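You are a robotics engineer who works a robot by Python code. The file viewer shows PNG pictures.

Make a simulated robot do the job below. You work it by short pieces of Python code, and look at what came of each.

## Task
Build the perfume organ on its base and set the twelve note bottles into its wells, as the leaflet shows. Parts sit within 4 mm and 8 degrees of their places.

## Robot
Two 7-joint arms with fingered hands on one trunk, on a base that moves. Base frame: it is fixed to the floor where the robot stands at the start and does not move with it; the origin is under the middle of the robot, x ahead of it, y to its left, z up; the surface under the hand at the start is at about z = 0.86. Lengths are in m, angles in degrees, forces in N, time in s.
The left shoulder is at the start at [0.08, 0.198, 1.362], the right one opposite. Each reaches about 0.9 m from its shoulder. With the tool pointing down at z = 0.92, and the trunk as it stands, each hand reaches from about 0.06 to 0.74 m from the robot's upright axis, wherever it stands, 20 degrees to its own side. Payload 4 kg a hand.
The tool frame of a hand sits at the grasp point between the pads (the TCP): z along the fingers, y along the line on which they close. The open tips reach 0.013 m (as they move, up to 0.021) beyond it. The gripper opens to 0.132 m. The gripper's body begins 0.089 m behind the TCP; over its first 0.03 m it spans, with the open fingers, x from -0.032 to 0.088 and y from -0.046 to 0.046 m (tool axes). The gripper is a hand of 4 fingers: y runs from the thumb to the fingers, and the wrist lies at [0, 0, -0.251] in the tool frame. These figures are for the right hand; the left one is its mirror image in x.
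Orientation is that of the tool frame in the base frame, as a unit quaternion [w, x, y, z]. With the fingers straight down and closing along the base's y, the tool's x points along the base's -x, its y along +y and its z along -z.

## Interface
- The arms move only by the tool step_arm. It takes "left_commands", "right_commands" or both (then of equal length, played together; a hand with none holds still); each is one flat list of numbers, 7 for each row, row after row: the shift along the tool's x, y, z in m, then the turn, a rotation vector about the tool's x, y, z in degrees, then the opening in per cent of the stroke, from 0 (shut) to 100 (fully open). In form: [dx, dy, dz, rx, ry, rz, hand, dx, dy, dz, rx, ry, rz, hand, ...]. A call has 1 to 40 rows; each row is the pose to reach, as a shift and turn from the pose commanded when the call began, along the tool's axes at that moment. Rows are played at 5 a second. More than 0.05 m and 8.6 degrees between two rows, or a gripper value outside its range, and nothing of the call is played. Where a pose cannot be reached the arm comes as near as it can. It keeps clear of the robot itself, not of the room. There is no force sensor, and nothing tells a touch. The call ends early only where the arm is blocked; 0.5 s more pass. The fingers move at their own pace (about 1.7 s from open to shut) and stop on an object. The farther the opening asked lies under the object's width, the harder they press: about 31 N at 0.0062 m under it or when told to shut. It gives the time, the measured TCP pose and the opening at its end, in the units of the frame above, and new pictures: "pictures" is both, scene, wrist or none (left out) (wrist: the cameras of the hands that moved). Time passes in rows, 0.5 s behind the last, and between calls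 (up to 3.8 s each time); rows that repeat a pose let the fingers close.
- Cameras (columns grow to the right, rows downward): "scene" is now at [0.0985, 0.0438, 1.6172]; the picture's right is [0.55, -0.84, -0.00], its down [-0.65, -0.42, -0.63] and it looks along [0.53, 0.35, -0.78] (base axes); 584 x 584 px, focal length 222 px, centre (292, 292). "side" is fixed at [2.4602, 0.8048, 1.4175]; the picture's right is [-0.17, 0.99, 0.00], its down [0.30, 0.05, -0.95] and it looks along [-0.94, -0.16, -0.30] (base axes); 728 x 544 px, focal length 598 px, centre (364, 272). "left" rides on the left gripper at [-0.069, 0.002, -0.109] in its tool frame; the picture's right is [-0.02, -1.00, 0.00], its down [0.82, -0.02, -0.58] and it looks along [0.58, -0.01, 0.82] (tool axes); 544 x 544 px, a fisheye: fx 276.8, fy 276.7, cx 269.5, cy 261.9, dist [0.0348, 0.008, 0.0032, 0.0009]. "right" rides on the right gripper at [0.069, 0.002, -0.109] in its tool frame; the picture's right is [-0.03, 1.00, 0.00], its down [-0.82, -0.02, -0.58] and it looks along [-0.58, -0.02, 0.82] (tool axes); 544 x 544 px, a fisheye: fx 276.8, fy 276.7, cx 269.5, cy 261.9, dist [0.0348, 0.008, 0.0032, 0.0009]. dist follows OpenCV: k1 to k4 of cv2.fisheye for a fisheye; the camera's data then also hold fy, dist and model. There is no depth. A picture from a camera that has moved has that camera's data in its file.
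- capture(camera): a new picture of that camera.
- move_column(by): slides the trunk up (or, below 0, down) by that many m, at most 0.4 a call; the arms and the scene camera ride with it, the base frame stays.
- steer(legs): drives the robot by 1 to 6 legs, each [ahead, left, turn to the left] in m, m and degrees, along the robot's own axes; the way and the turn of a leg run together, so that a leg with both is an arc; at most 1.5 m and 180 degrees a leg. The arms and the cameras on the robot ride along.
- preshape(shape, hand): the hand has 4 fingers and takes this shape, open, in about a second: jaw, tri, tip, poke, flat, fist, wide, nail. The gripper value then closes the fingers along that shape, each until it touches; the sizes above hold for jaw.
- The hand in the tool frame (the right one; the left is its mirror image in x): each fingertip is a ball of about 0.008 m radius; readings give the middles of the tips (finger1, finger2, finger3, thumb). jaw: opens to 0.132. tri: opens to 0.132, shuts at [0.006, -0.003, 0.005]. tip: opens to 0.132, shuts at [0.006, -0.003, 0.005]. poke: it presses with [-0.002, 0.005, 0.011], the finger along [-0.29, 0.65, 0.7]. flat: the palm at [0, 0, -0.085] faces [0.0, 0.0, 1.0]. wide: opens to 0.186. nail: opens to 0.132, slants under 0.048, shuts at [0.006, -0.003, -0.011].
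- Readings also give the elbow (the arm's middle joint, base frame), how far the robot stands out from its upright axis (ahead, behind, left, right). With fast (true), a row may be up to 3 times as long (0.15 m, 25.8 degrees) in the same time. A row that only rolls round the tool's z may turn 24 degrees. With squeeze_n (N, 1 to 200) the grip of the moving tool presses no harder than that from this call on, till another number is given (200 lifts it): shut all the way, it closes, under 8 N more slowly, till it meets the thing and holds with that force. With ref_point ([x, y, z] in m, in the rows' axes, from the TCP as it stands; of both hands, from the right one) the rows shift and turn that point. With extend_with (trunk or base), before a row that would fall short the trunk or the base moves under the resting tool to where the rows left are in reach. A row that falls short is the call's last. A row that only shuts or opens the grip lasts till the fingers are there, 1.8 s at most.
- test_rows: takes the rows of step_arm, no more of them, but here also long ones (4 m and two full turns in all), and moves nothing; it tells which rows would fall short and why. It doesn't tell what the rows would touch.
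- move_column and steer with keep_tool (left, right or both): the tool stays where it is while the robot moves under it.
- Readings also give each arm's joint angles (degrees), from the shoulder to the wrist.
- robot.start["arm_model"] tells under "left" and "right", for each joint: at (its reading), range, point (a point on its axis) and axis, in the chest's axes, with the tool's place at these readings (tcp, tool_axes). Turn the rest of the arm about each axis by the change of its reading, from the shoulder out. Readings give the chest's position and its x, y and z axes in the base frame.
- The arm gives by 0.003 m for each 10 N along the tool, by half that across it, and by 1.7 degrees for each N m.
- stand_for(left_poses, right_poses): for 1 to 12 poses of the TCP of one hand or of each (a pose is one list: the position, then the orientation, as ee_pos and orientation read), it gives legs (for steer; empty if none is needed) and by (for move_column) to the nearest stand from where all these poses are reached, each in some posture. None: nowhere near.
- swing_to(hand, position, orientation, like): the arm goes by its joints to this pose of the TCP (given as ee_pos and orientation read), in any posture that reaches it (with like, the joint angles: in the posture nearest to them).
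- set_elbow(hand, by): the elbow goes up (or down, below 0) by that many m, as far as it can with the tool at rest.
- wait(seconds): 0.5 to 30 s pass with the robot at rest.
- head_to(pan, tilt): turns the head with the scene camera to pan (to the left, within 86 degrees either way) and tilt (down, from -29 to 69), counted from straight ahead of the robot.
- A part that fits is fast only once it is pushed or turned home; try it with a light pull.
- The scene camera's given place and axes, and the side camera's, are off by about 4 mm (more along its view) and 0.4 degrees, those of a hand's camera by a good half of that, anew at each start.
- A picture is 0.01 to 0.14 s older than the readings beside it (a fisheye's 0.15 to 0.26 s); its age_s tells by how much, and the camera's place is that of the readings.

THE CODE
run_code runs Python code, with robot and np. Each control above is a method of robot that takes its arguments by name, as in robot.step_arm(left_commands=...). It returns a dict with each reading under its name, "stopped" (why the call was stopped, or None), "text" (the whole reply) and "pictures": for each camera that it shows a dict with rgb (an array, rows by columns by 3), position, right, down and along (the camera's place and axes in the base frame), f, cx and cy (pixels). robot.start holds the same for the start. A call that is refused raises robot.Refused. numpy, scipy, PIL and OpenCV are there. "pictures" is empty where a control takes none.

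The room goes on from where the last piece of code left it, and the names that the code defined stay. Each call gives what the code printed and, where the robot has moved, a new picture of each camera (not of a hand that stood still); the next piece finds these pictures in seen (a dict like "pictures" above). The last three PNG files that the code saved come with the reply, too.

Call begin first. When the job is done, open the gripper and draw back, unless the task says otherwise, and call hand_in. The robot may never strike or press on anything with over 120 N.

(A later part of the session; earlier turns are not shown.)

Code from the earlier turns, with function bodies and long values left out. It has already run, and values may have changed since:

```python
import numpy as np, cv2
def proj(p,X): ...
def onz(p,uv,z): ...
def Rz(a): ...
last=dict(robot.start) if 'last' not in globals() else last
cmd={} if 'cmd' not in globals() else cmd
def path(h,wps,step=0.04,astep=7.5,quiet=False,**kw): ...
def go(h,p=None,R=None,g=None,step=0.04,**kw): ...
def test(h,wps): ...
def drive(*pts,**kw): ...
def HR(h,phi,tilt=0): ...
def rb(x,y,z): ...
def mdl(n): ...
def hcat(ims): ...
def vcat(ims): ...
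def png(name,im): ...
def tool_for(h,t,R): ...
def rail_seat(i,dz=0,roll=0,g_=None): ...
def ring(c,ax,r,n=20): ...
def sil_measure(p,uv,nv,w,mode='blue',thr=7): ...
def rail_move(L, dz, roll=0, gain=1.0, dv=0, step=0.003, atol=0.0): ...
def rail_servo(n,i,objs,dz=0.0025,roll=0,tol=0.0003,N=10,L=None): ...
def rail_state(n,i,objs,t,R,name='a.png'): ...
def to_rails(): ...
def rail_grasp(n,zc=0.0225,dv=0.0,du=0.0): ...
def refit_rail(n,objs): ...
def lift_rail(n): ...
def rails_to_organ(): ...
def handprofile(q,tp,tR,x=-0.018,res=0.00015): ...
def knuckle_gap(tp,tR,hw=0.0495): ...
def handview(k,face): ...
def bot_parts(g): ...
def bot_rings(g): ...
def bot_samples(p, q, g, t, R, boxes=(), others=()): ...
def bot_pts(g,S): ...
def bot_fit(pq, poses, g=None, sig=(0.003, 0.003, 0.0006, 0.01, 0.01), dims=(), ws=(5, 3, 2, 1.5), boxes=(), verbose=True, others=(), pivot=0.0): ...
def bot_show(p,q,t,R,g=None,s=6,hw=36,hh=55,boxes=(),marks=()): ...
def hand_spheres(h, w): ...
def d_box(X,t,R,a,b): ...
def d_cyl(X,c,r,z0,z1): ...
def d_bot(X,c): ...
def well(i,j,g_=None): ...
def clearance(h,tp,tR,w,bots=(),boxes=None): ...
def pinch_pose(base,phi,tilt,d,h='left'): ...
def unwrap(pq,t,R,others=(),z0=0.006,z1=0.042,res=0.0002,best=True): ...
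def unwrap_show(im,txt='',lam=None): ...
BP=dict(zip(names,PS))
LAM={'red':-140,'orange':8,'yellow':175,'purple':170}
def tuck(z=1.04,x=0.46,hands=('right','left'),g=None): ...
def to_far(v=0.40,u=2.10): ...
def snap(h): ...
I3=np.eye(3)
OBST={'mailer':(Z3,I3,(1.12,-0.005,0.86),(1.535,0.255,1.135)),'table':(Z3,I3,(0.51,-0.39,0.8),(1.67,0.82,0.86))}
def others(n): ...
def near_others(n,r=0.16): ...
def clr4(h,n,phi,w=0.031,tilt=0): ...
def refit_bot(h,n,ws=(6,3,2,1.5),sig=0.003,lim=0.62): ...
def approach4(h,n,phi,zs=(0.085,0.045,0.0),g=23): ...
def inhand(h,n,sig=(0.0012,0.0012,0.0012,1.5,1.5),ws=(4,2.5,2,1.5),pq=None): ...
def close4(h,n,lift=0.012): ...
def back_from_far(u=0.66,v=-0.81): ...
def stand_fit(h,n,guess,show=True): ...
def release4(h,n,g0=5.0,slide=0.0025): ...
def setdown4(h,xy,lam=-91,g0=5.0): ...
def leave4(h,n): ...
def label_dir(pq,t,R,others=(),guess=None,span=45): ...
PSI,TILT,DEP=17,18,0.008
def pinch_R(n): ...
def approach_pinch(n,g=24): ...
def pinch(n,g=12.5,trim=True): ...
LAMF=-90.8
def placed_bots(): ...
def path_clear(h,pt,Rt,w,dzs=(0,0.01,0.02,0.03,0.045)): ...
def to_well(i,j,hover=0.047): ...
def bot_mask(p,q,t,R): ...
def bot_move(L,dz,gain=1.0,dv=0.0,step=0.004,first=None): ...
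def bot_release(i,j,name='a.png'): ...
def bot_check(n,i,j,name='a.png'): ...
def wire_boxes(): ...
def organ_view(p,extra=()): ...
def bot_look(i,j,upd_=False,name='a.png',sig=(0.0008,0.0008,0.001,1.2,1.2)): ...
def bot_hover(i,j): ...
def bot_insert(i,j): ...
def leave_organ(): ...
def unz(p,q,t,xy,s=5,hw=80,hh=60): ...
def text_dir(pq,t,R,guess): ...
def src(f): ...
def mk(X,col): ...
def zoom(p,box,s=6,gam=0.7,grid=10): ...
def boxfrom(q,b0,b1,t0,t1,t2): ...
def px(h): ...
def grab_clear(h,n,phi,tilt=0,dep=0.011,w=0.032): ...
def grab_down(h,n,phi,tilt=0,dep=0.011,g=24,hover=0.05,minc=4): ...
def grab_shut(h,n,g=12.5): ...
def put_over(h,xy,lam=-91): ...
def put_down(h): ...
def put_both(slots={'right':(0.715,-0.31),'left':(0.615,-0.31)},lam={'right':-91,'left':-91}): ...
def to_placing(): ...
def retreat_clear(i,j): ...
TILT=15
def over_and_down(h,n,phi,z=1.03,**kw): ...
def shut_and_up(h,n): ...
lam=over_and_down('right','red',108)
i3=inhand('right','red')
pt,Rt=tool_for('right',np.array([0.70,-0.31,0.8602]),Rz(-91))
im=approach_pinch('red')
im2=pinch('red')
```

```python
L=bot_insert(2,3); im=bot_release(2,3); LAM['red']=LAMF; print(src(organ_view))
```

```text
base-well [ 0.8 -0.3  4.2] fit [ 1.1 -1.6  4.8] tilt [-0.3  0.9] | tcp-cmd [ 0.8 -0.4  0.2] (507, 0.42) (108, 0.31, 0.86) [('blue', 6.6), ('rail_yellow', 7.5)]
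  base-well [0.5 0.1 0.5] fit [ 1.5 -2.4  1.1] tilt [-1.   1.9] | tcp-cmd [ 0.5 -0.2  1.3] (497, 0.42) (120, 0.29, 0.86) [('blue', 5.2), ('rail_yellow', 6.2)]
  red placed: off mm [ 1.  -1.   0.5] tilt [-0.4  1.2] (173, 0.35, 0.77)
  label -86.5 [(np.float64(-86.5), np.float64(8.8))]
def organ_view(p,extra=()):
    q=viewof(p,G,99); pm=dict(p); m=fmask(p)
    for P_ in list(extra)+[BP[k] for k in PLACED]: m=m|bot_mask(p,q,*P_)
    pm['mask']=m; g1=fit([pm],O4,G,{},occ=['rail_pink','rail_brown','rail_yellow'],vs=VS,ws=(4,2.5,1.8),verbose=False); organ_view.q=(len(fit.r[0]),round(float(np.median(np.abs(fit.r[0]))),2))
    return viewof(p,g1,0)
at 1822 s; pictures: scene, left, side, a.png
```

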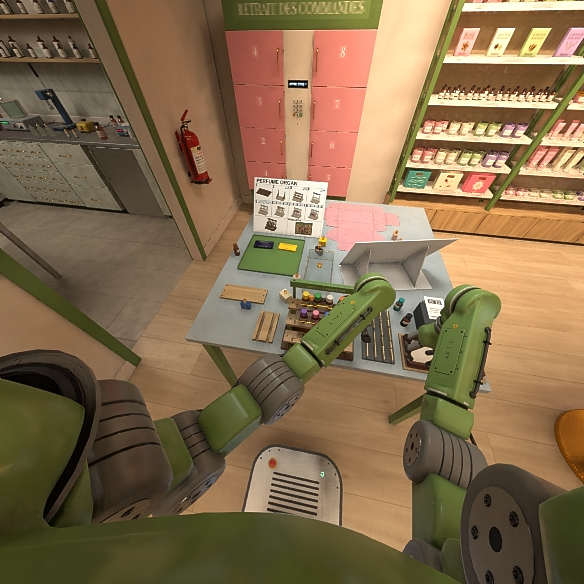

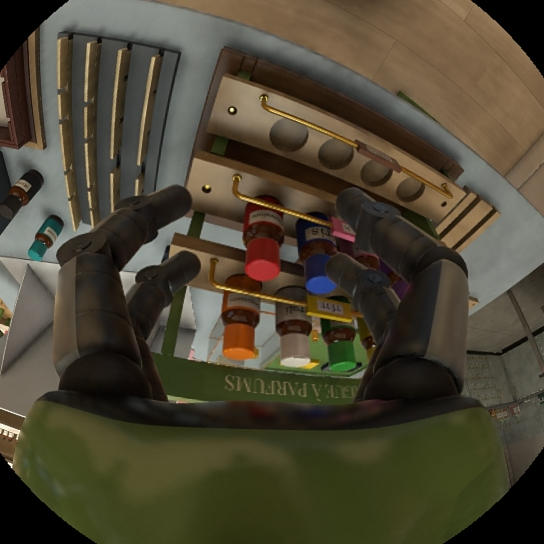

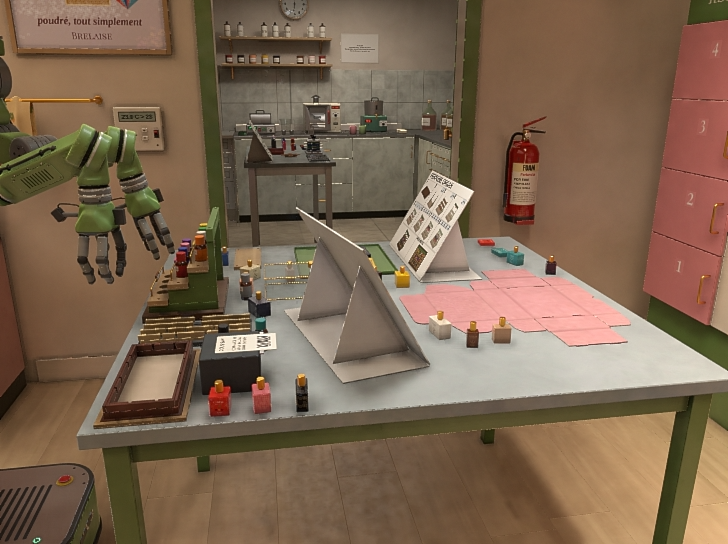

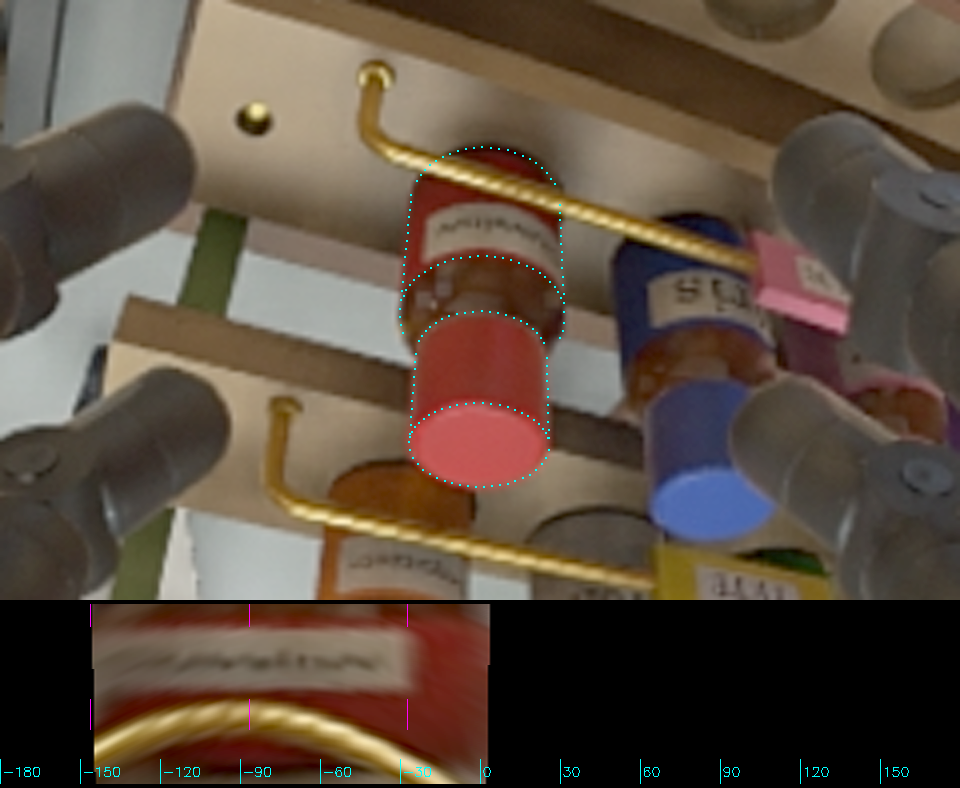

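```python
leave_organ(); tuck(g=24)
Rm=Rz(12.9); OBST['mailer']=(np.array([1.142,0.0089,0.86]),Rm,(-0.01,-0.04,0),(0.43,0.2,0.275))
drive((1.05,-0.88,90),(1.46,-0.88,90),(1.46,-0.73,90))
PSI=17
phi=LAM['teal']+180+PSI; print(phi,grab_clear('left','teal',phi,TILT,DEP))
pt,Rt=pinch_pose(BP['teal'][0],phi,TILT,DEP); test('left',[(np.r_[pt[:2],1.02],Rt),(pt,Rt)])
```

```text
robot [ 1.058 -0.883 90.3  ] out [0.519, 0.275, 0.286, 0.28]
robot [ 1.458 -0.88  89.4  ] out [0.522, 0.275, 0.291, 0.275]
robot [ 1.456 -0.73  90.1  ] out [0.524, 0.275, 0.288, 0.277]
38.51630656063182 [('black', 10.2), ('brack', 11.2), ('bbox', 35.0), ('table', 43.3)]
every row is in reach
left fingertips at the last pose, as now bent (base frame): [[1.325, 0.341, 0.912], [1.344, 0.371, 0.921], [1.303, 0.396, 0.921], [1.285, 0.366, 0.912]]
at 1835 s; pictures: scene, right, left, side
```

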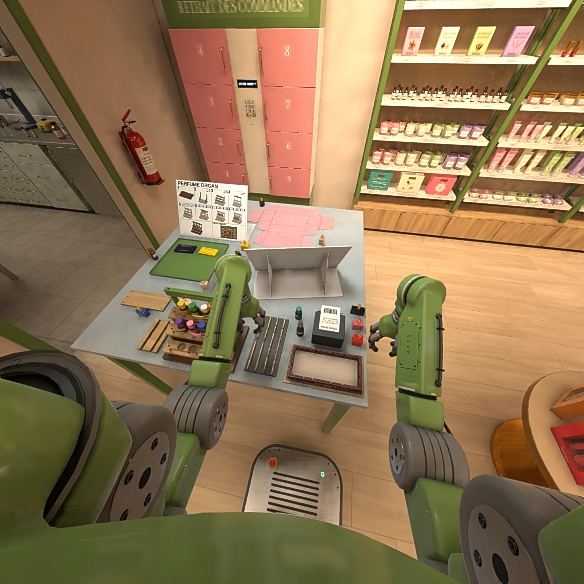

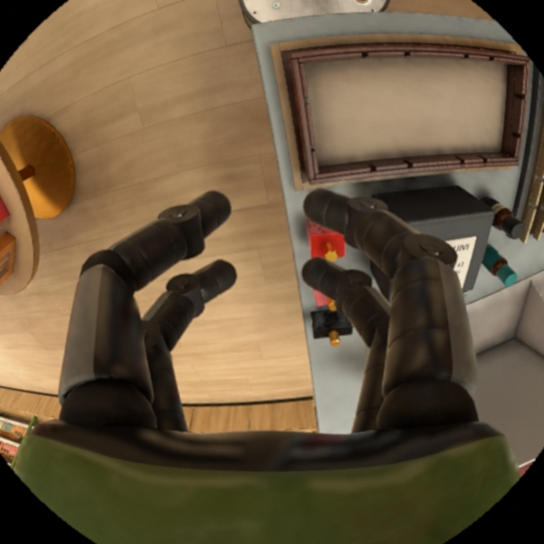

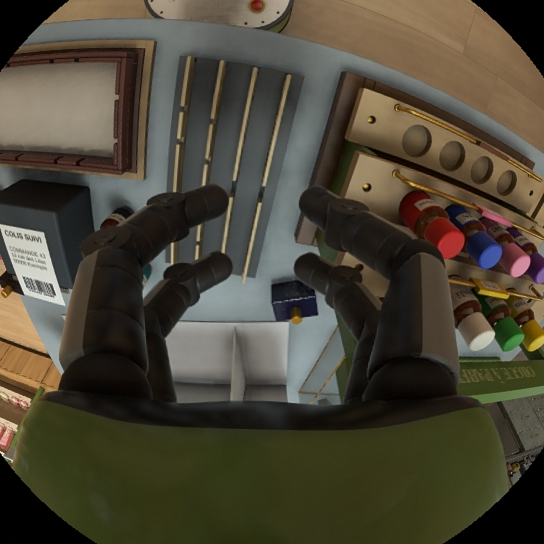

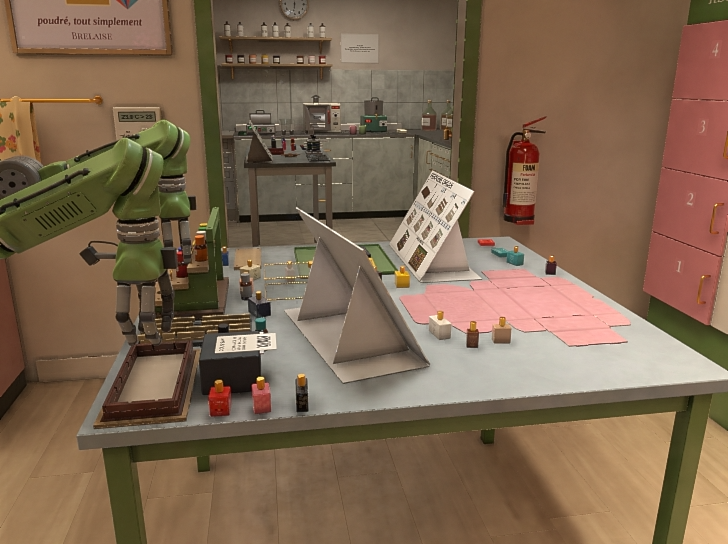

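```python
path('left',[([1.34,-0.25,1.04],HR('left',80,5)),(np.r_[pt[:2]-[0.008,0.008],1.0],Rt)],quiet=True)
p,q,t=refit_bot('left','teal',ws=(10,6,3,2,1.5),sig=0.006); pb,qb,tb=refit_bot('left','black',ws=(8,5,3,2,1.5),sig=0.004,lim=0.0) if 0 else (None,)*3
lam,im2=label_dir([(p,q)],t,I3,guess=LAM['teal']); png('a.png',vcat([bot_show(p,q,t,I3,s=4,hw=120,hh=80,marks=[ring(BP['black'][0]+[0,0,0.0684],(0,0,1),0.0112,30)]),im2]))
```

```text
teal moved [-1.5 -0.8 -0.1] q (165, 0.3, 0.8) tcp-cmd [-0.8  0.4  0.2] base in tool [ -8.6  -1.8 142.7]
  label -158.8 [(np.float64(-158.8), np.float64(12.8))]
at 1838 s; pictures: scene, left, side, a.png
```

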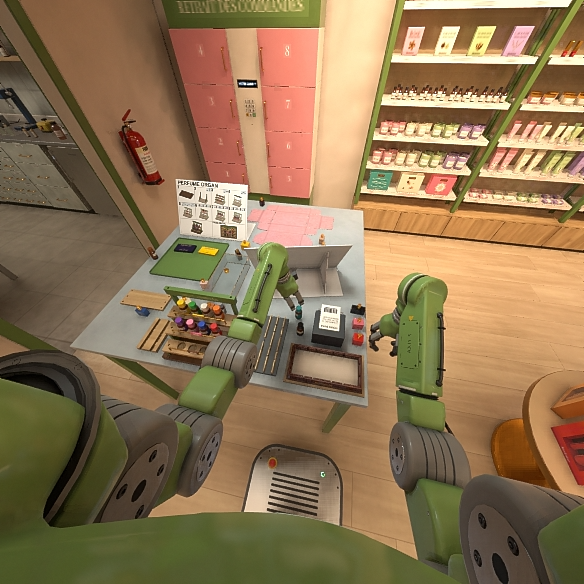

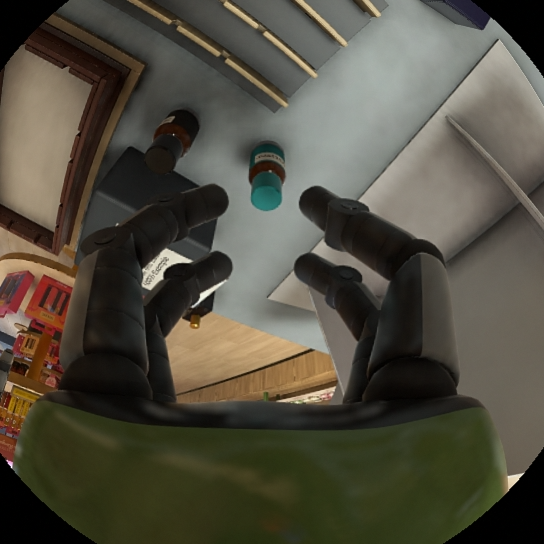

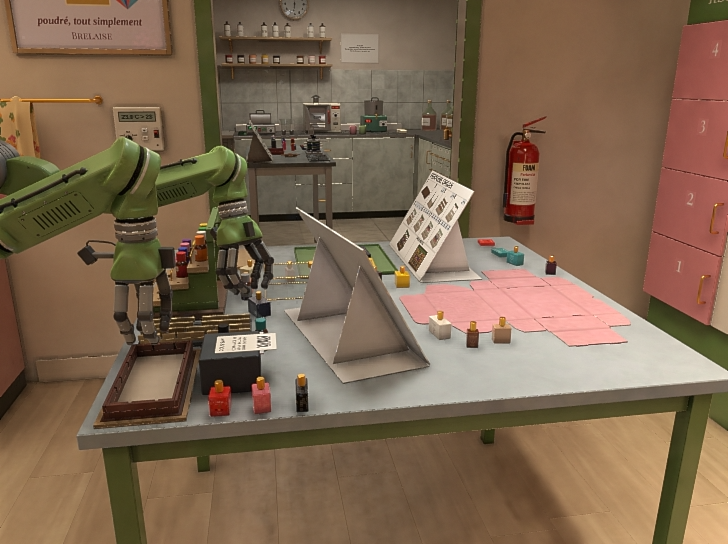

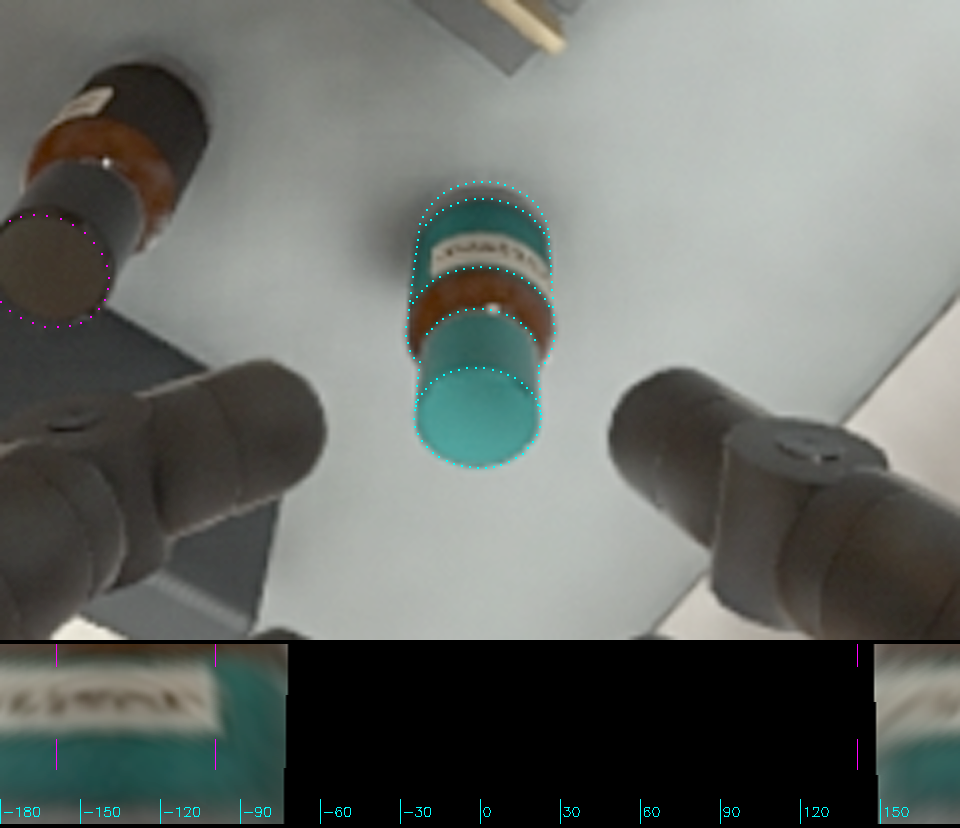

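```python
LAM['teal']=lam; im=approach_pinch('teal'); png('a.png',im)
```

```text
clear [('brack', 10.5), ('black', 11.1), ('bbox', 36.7)]
  teal moved [-0.2  1.  -0.3] q (186, 0.35, 0.78) tcp-cmd [-0.6 -1.9  2. ] base in tool [ -9.3  -2.2 114.4]
  label -158.3 [(np.float64(-158.3), np.float64(12.2))]
  teal moved [ 0.7 -1.8 -0.5] q (214, 0.34, 0.79) tcp-cmd [ 2.  -1.1 -2.3] base in tool [-4.4 -0.4 82.4]
  teal moved [0.3 0.5 0. ] q (246, 0.3, 0.87) tcp-cmd [-1.5 -1.1  2. ] base in tool [ 4.5  0.  65.8]
  cap - pinch (tool) mm [ 1.8 -0.1  2.5]
  teal moved [1.  1.2 1.2] q (244, 0.31, 0.89) tcp-cmd [-0.3  0.4  4.1] base in tool [ 2.5  0.2 65. ]
  cap - pinch (tool) mm [-0.4  0.1  2.7]
  teal moved [-1.3 -0.1  0.7] q (242, 0.25, 0.9) tcp-cmd [-1.8  0.4  2.7] base in tool [ 3.2  0.4 62.2]
  cap - pinch (tool) mm [ 0.4  0.2 -0.5]
  label -157.5 [(np.float64(-157.5), np.float64(9.9))]
at 1846 s; pictures: scene, left, side, a.png
```

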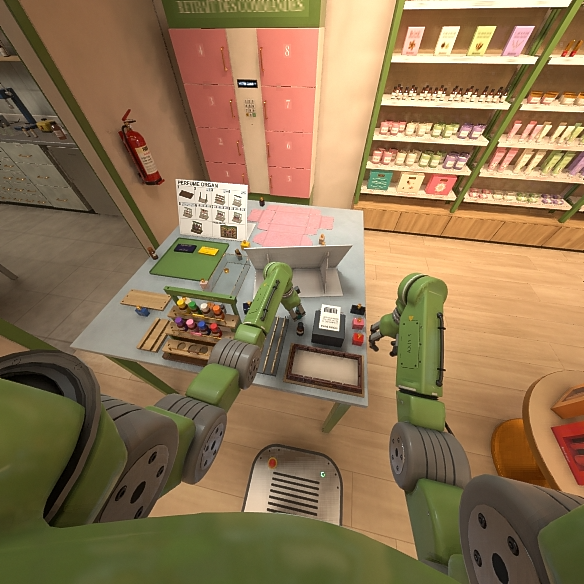

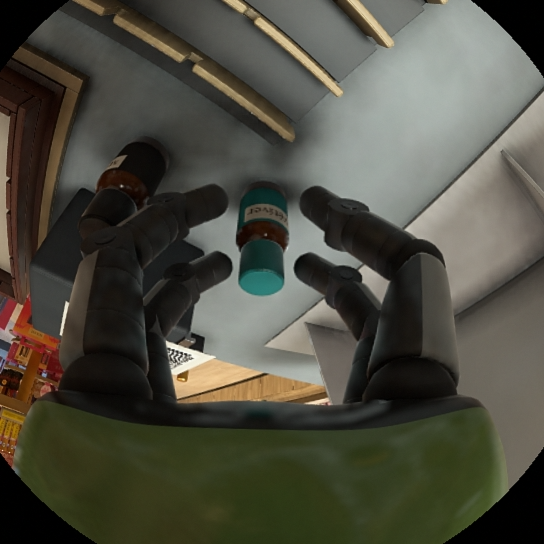

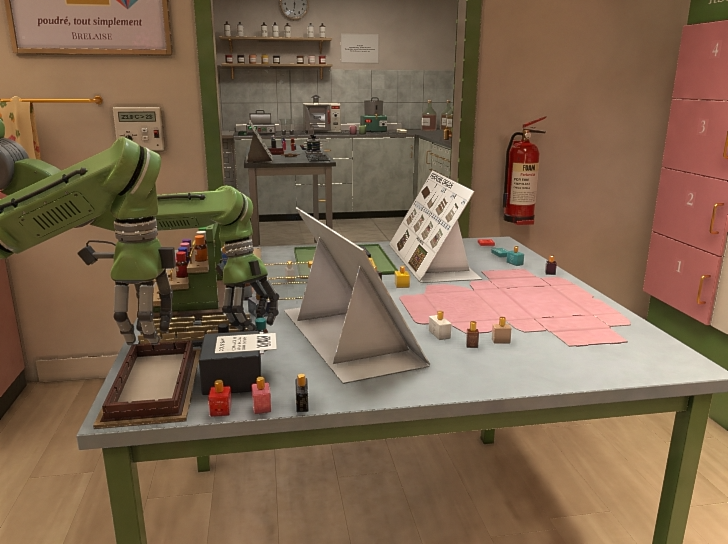

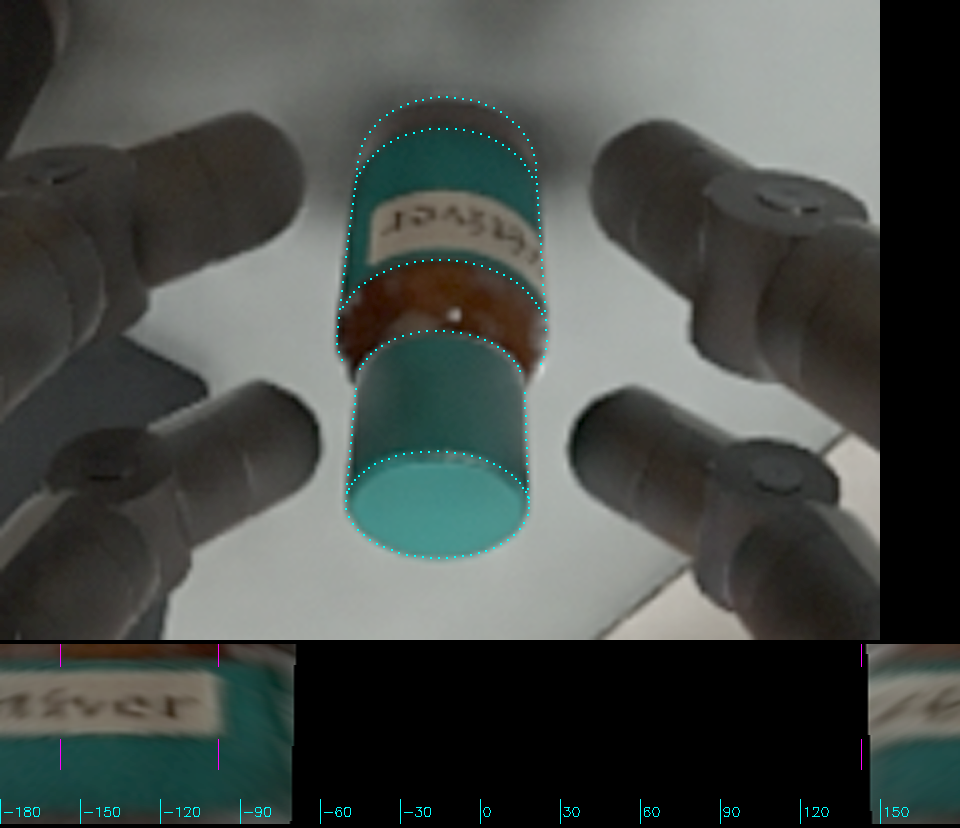

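```python
im=pinch('teal'); p0=cmd['left'][0]
path('left',[(p0+[0,0,0.035],None,None,0.012),(np.r_[p0[0]-0.005,p0[1]-0.005,1.04],None,None,0.025),([1.33,-0.26,1.04],HR('left',103,15),None,0.03)],quiet=True)
drive((1.46,-0.88,90)); go('left',rb(0.46,0.22,1.04),quiet=True); drive((1.03,-0.88,90),(1.03,-0.85,90))
go('right',rb(0.45,-0.32,1.04),quiet=True); go('left',[0.80,-0.36,1.0],quiet=True)
im2=inhand('left','teal'); png('b.png',hcat([im,im2])); retreat_clear(1,0)
pt,Rt=tool_for('left',well(1,0),Rz(LAMF)); print(pt); test('left',[(w[0],w[1] if w[1] is not None else Rt) for w in to_well(1,0)]+[(pt,Rt)])
```

```text
teal in tool [ 3.7 -1.5 63.1] axis [13.4  0.9] world tilt [-0.3 -1.5] q (146, 0.23, 0.93) w 0.0173
  tips [[-18.0, 16.0, 5.0], [19.0, 18.0, 6.0], [19.0, -18.0, 6.0], [-18.0, -17.0, 5.0]]
robot [ 1.463 -0.884 90.4  ] out [0.519, 0.275, 0.29, 0.278]
robot [ 1.031 -0.878 89.7  ] out [0.522, 0.275, 0.284, 0.277]
robot [ 1.029 -0.848 89.9  ] out [0.526, 0.275, 0.283, 0.277]
  teal in tool [ 4.3 -0.7 62.5] axis [13.1  0.3] world tilt [ 0.9 -1.6] q (139, 0.29, 0.86) w 0.0177
 retreat [[('rail_pink', 8.9), ('rail_brown', 12.4)], [('rail_pink', 16.9), ('pink', 22.3)], [('rail_pink', 35.3), ('rail_brown', 41.6)]]
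[ 0.9778 -0.345   0.9633]
every row is in reach
left fingertips at the last pose, as now bent (base frame): [[1.061, 0.004, 0.956], [1.041, 0.032, 0.964], [1.015, 0.014, 0.964], [1.035, -0.015, 0.956]]
at 1876 s; pictures: scene, right, left, side, b.png
```

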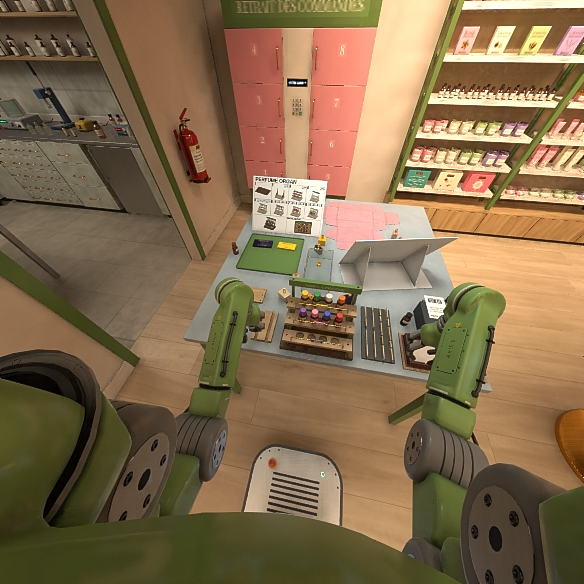

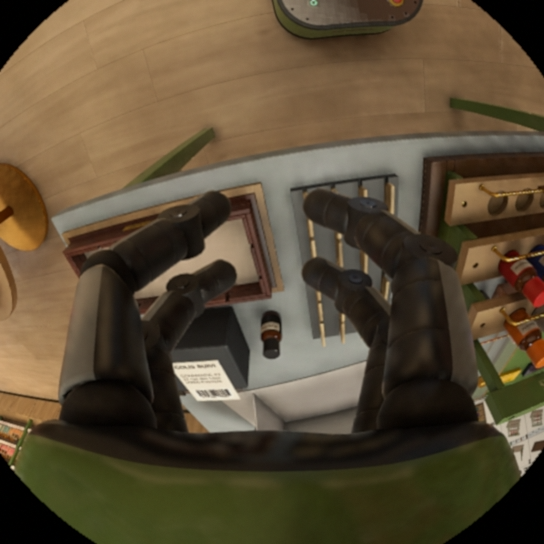

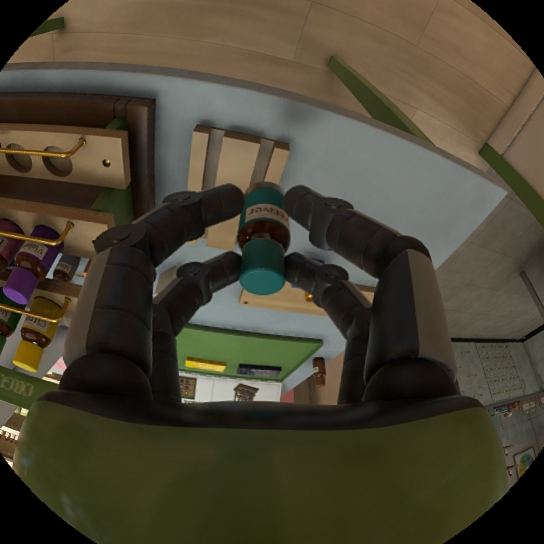

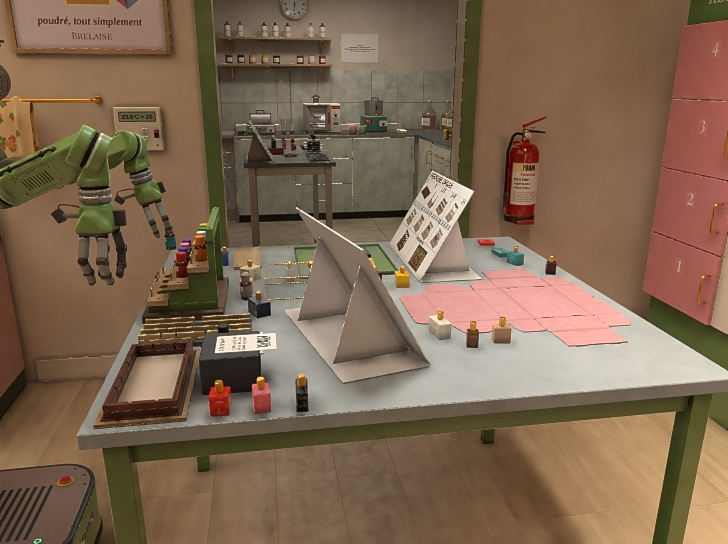

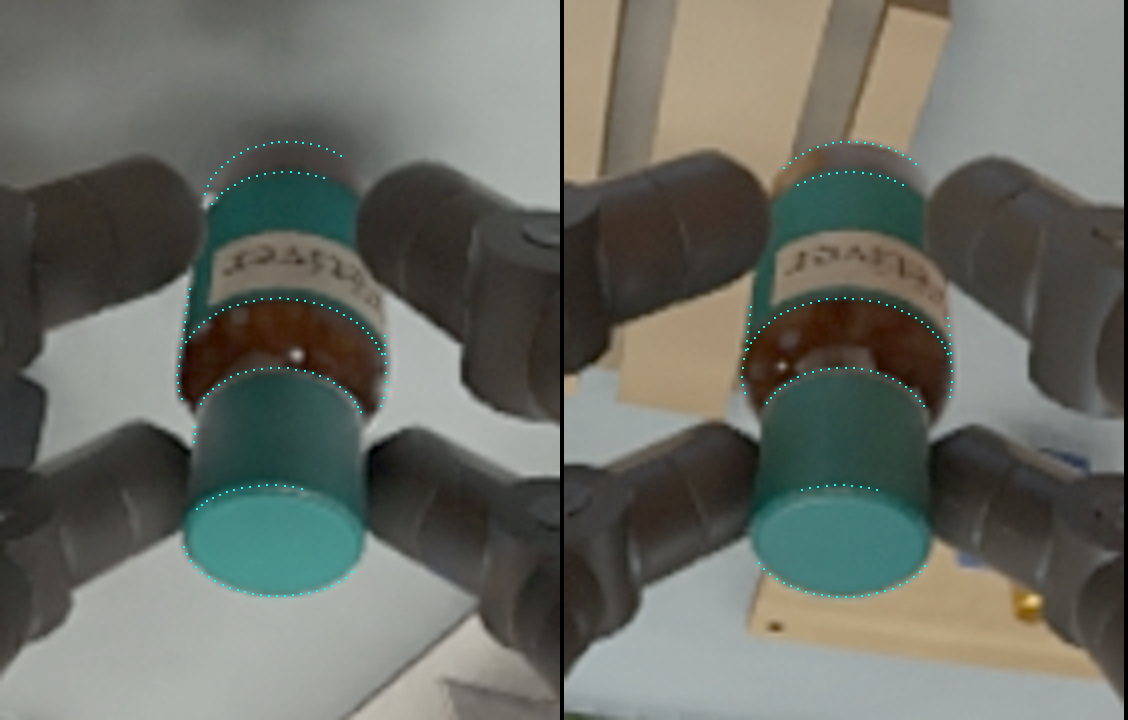

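```python
drive((1.03,-0.885,90)); L=bot_hover(1,0); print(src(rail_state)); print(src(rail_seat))
```

```text
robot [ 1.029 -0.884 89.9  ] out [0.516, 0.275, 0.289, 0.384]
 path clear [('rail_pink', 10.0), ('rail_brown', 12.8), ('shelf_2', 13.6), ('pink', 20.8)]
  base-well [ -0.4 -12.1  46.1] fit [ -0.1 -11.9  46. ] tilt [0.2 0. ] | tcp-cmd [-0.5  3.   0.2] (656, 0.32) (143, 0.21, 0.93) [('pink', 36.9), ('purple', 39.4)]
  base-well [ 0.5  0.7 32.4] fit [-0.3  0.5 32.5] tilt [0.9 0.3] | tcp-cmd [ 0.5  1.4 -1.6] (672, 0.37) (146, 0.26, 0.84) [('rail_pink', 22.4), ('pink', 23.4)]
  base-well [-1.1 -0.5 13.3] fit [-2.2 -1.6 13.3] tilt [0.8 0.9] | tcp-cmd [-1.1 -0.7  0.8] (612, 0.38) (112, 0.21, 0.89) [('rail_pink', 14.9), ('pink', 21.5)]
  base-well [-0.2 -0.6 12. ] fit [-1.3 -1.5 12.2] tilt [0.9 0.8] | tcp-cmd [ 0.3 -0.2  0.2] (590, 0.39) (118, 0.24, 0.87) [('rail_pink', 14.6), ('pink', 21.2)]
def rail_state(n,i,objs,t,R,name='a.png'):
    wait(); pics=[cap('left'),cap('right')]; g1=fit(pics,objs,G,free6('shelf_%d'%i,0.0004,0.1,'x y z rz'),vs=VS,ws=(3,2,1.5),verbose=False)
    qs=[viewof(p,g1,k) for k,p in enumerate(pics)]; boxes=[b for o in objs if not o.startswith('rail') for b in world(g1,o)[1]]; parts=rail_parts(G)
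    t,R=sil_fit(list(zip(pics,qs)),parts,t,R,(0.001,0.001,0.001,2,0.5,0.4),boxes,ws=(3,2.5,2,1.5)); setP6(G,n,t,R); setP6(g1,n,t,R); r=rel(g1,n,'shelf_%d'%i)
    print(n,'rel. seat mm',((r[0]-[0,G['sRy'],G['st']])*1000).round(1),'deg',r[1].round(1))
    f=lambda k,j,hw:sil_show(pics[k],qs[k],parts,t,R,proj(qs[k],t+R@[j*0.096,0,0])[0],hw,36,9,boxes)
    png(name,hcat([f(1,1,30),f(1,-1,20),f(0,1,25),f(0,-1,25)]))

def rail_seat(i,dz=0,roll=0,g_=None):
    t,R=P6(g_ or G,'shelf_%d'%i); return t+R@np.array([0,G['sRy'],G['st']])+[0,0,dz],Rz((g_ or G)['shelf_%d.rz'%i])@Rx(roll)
at 1886 s; pictures: scene, right, left, side, a.png
```

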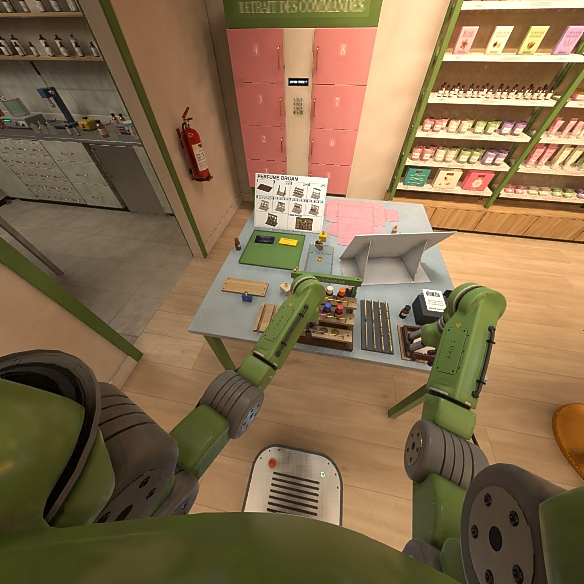

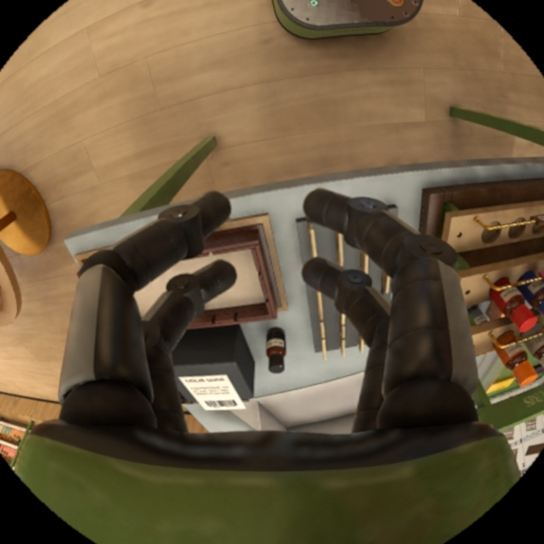

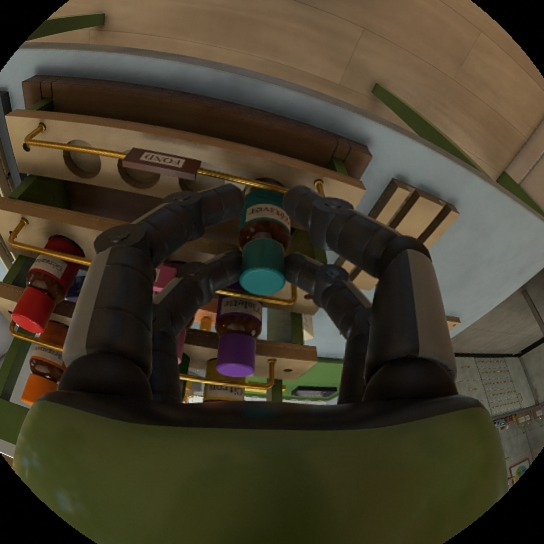

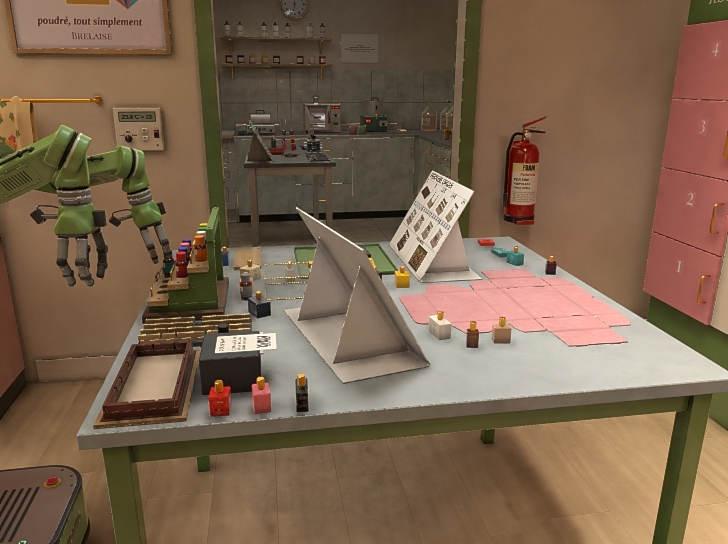

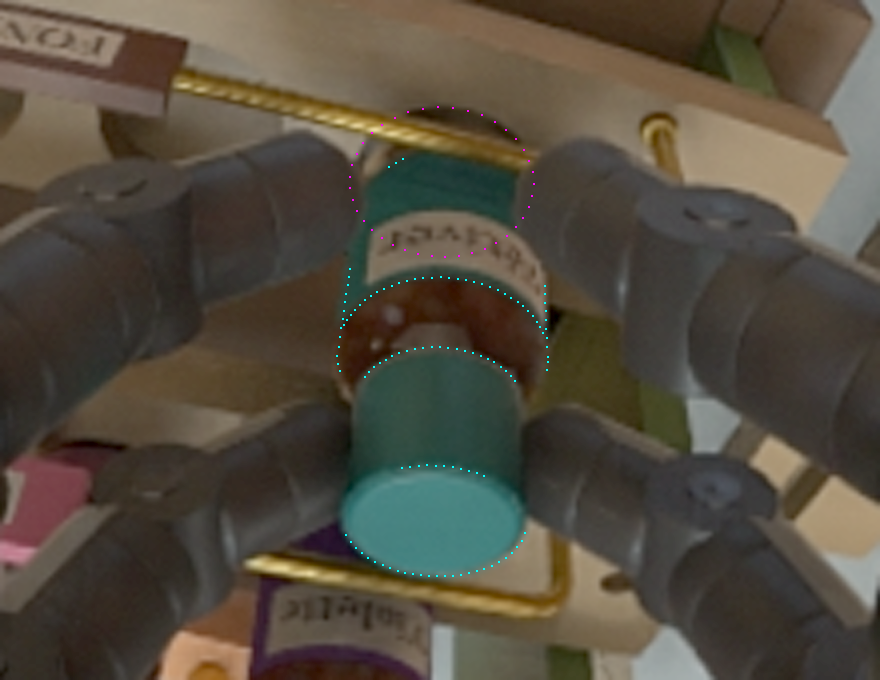

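```python
L=bot_look.last; L['e']=np.r_[(L['e'][:2]+(L['tf']-L['W'])[:2])/2,L['e'][2]]
L=bot_insert(1,0); im=bot_release(1,0); LAM['teal']=LAMF
```

```text
base-well [0.5 0.7 4. ] fit [-0.7 -0.2  4.1] tilt [1.1 0.8] | tcp-cmd [ 0.2  0.6 -0. ] (549, 0.39) (109, 0.22, 0.92) [('rail_pink', 10.0), ('shelf_2', 15.3)]
  base-well [-0.6 -0.   0. ] fit [-1.4 -1.1  0.6] tilt [0.6 0.8] | tcp-cmd [-0.8 -0.3  0.8] (509, 0.36) (119, 0.28, 0.81) [('rail_pink', 10.0), ('rail_brown', 12.9)]
  teal placed: off mm [-0.2 -1.8  0.3] tilt [-1.  2.] (173, 0.43, 0.78)
  label -89.3 [(np.float64(-89.3), np.float64(9.3))]
at 1895 s; pictures: scene, left, side, a.png
```

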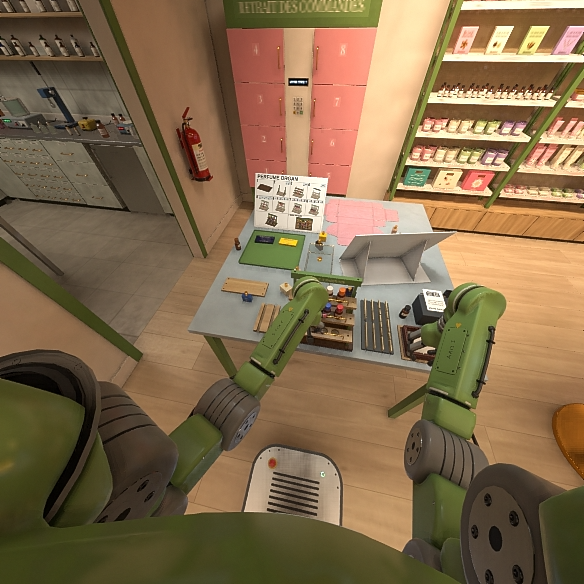

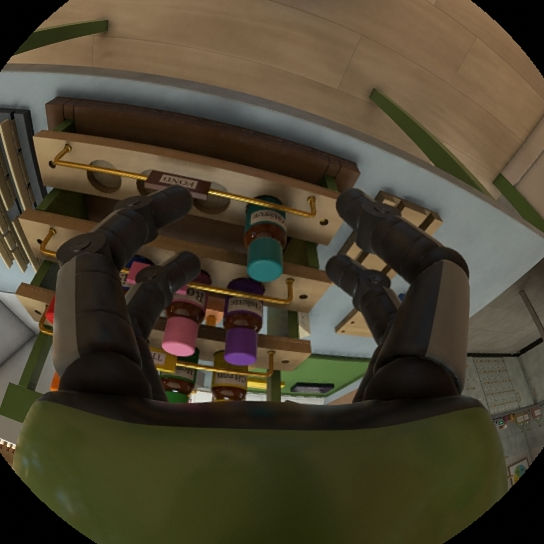

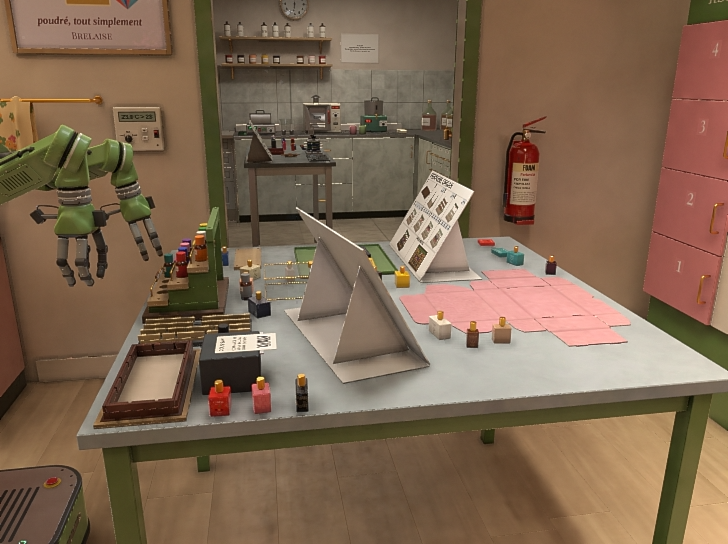

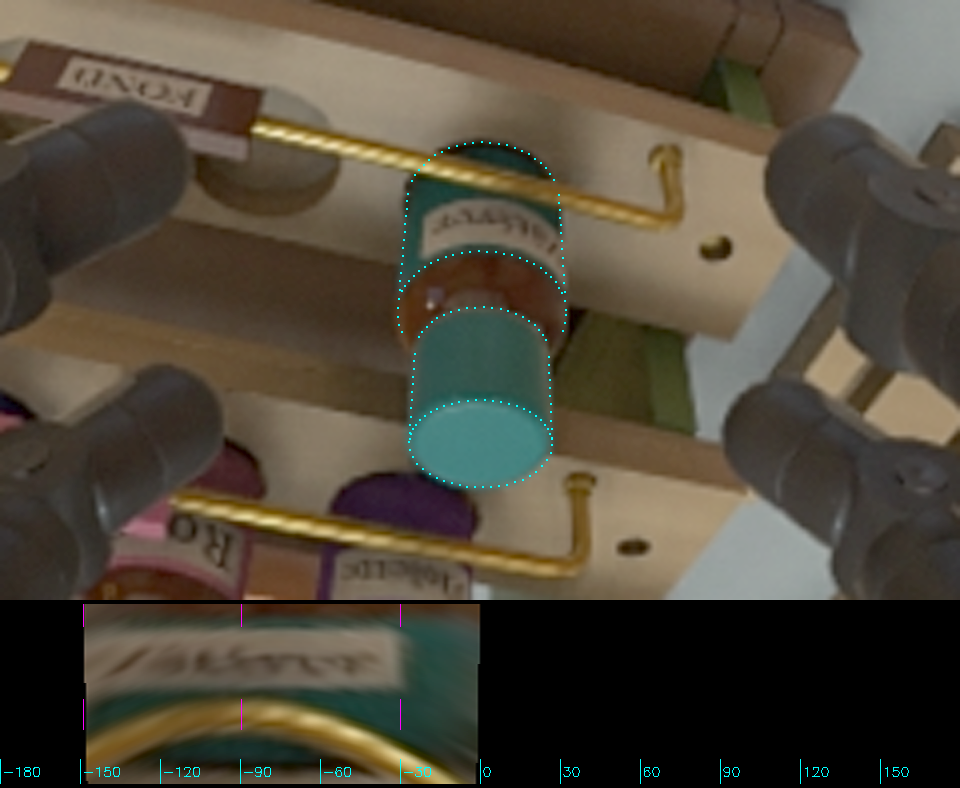

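```python
leave_organ(); tuck(g=24)
drive((0.66,-0.89,90),(0.55,-0.86,0),(0.22,-0.80,0),(0.12,-0.30,0),(0.08,-0.12,0))
p,q=snap('left'); print(proj(q,BP['brown'][0]+[0,0,0.068]))
```

```text
robot [ 0.66  -0.895 89.7  ] out [0.522, 0.275, 0.284, 0.288]
robot [ 0.553 -0.857  1.5  ] out [0.523, 0.275, 0.286, 0.286]
robot [ 0.206 -0.804  0.1  ] out [0.52, 0.275, 0.286, 0.286]
robot [ 0.125 -0.295  0.1  ] out [0.523, 0.275, 0.284, 0.288]
robot [ 0.081 -0.117 -0.1  ] out [0.523, 0.275, 0.283, 0.289]
[[323.5488 199.6039]]
at 1916 s; pictures: scene, right, left, side
```

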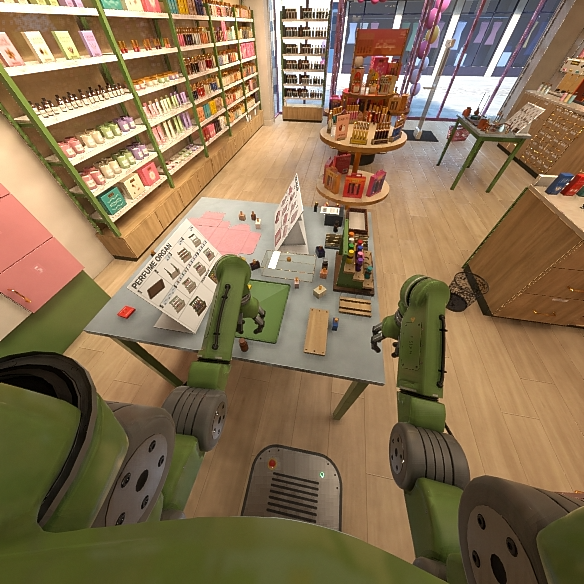

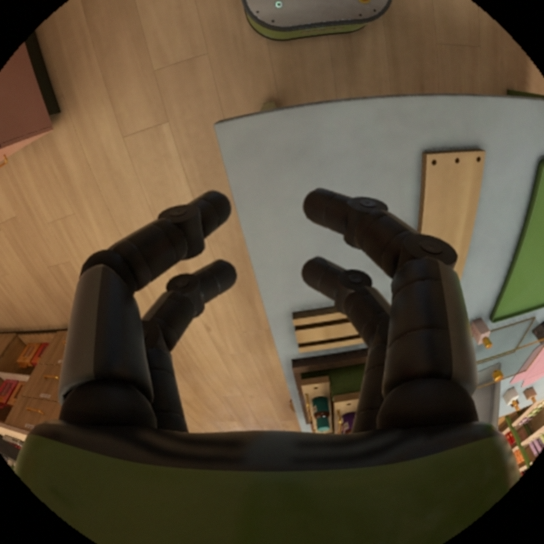

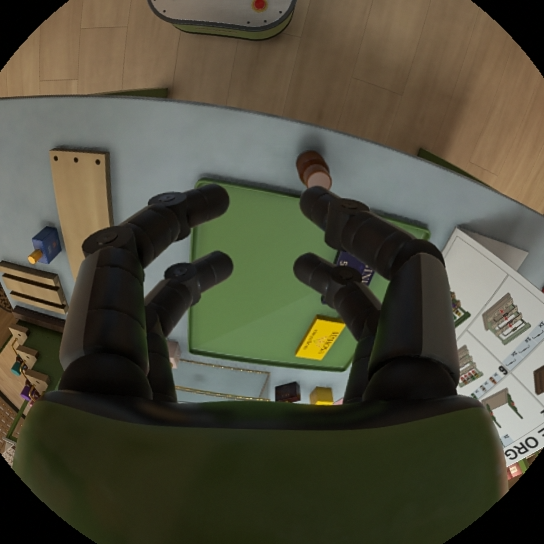

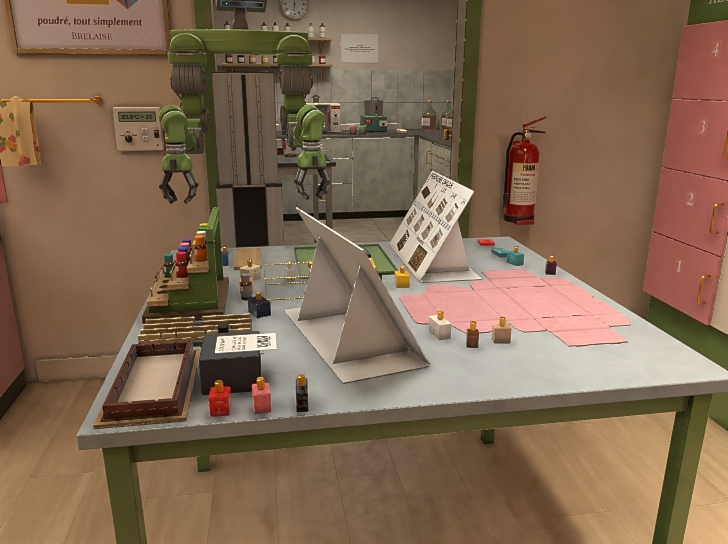

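```python
a=np.ravel(onz(q,(319.5,183),0.9286)); print(a); BP['brown']=(np.r_[a[:2],0.8602],I3)
OBST['tray']=(np.zeros(3),I3,(0.575,0.02,0.86),(0.91,0.335,0.885)); OBST['leaflet']=(np.zeros(3),I3,(0.555,0.355,0.86),(1.0,0.6,1.135))
print(grab_clear('left','brown',105))
pt,Rt=pinch_pose(BP['brown'][0],105,0,0.011,'left'); test('left',[(np.r_[pt[:2],1.0],Rt),(pt,Rt)])
go('left',np.r_[pt[:2],1.0],Rt,quiet=True)
p,q,t=refit_bot('left','brown',ws=(12,7,4,2,1.5),sig=0.006)
lam,im2=label_dir([(p,q)],t,I3,guess=None); png('a.png',vcat([bot_show(p,q,t,I3,s=5,hw=90,hh=70),im2])); print(np.round(last['left_joint angles']))
```

```text
[0.5454 0.152  0.9286]
[('tray', 24.6), ('table', 49.6), ('leaflet', 178.1), ('pblue', 277.6)]
every row is in reach
left fingertips at the last pose, as now bent (base frame): [[0.499, 0.316, 0.916], [0.478, 0.345, 0.916], [0.44, 0.318, 0.916], [0.46, 0.289, 0.916]]
  brown moved [-2.9 -1.4  0.2] q (139, 0.36, 0.81) tcp-cmd [-2.7  3.4  0.7] base in tool [ 13.9  -1.  140.2]
  label 5.3 [(np.float64(5.3), np.float64(17.8))]
[   9.  -28.   89.   43.   47. -130.   54.]
at 1921 s; pictures: scene, left, side, a.png
```

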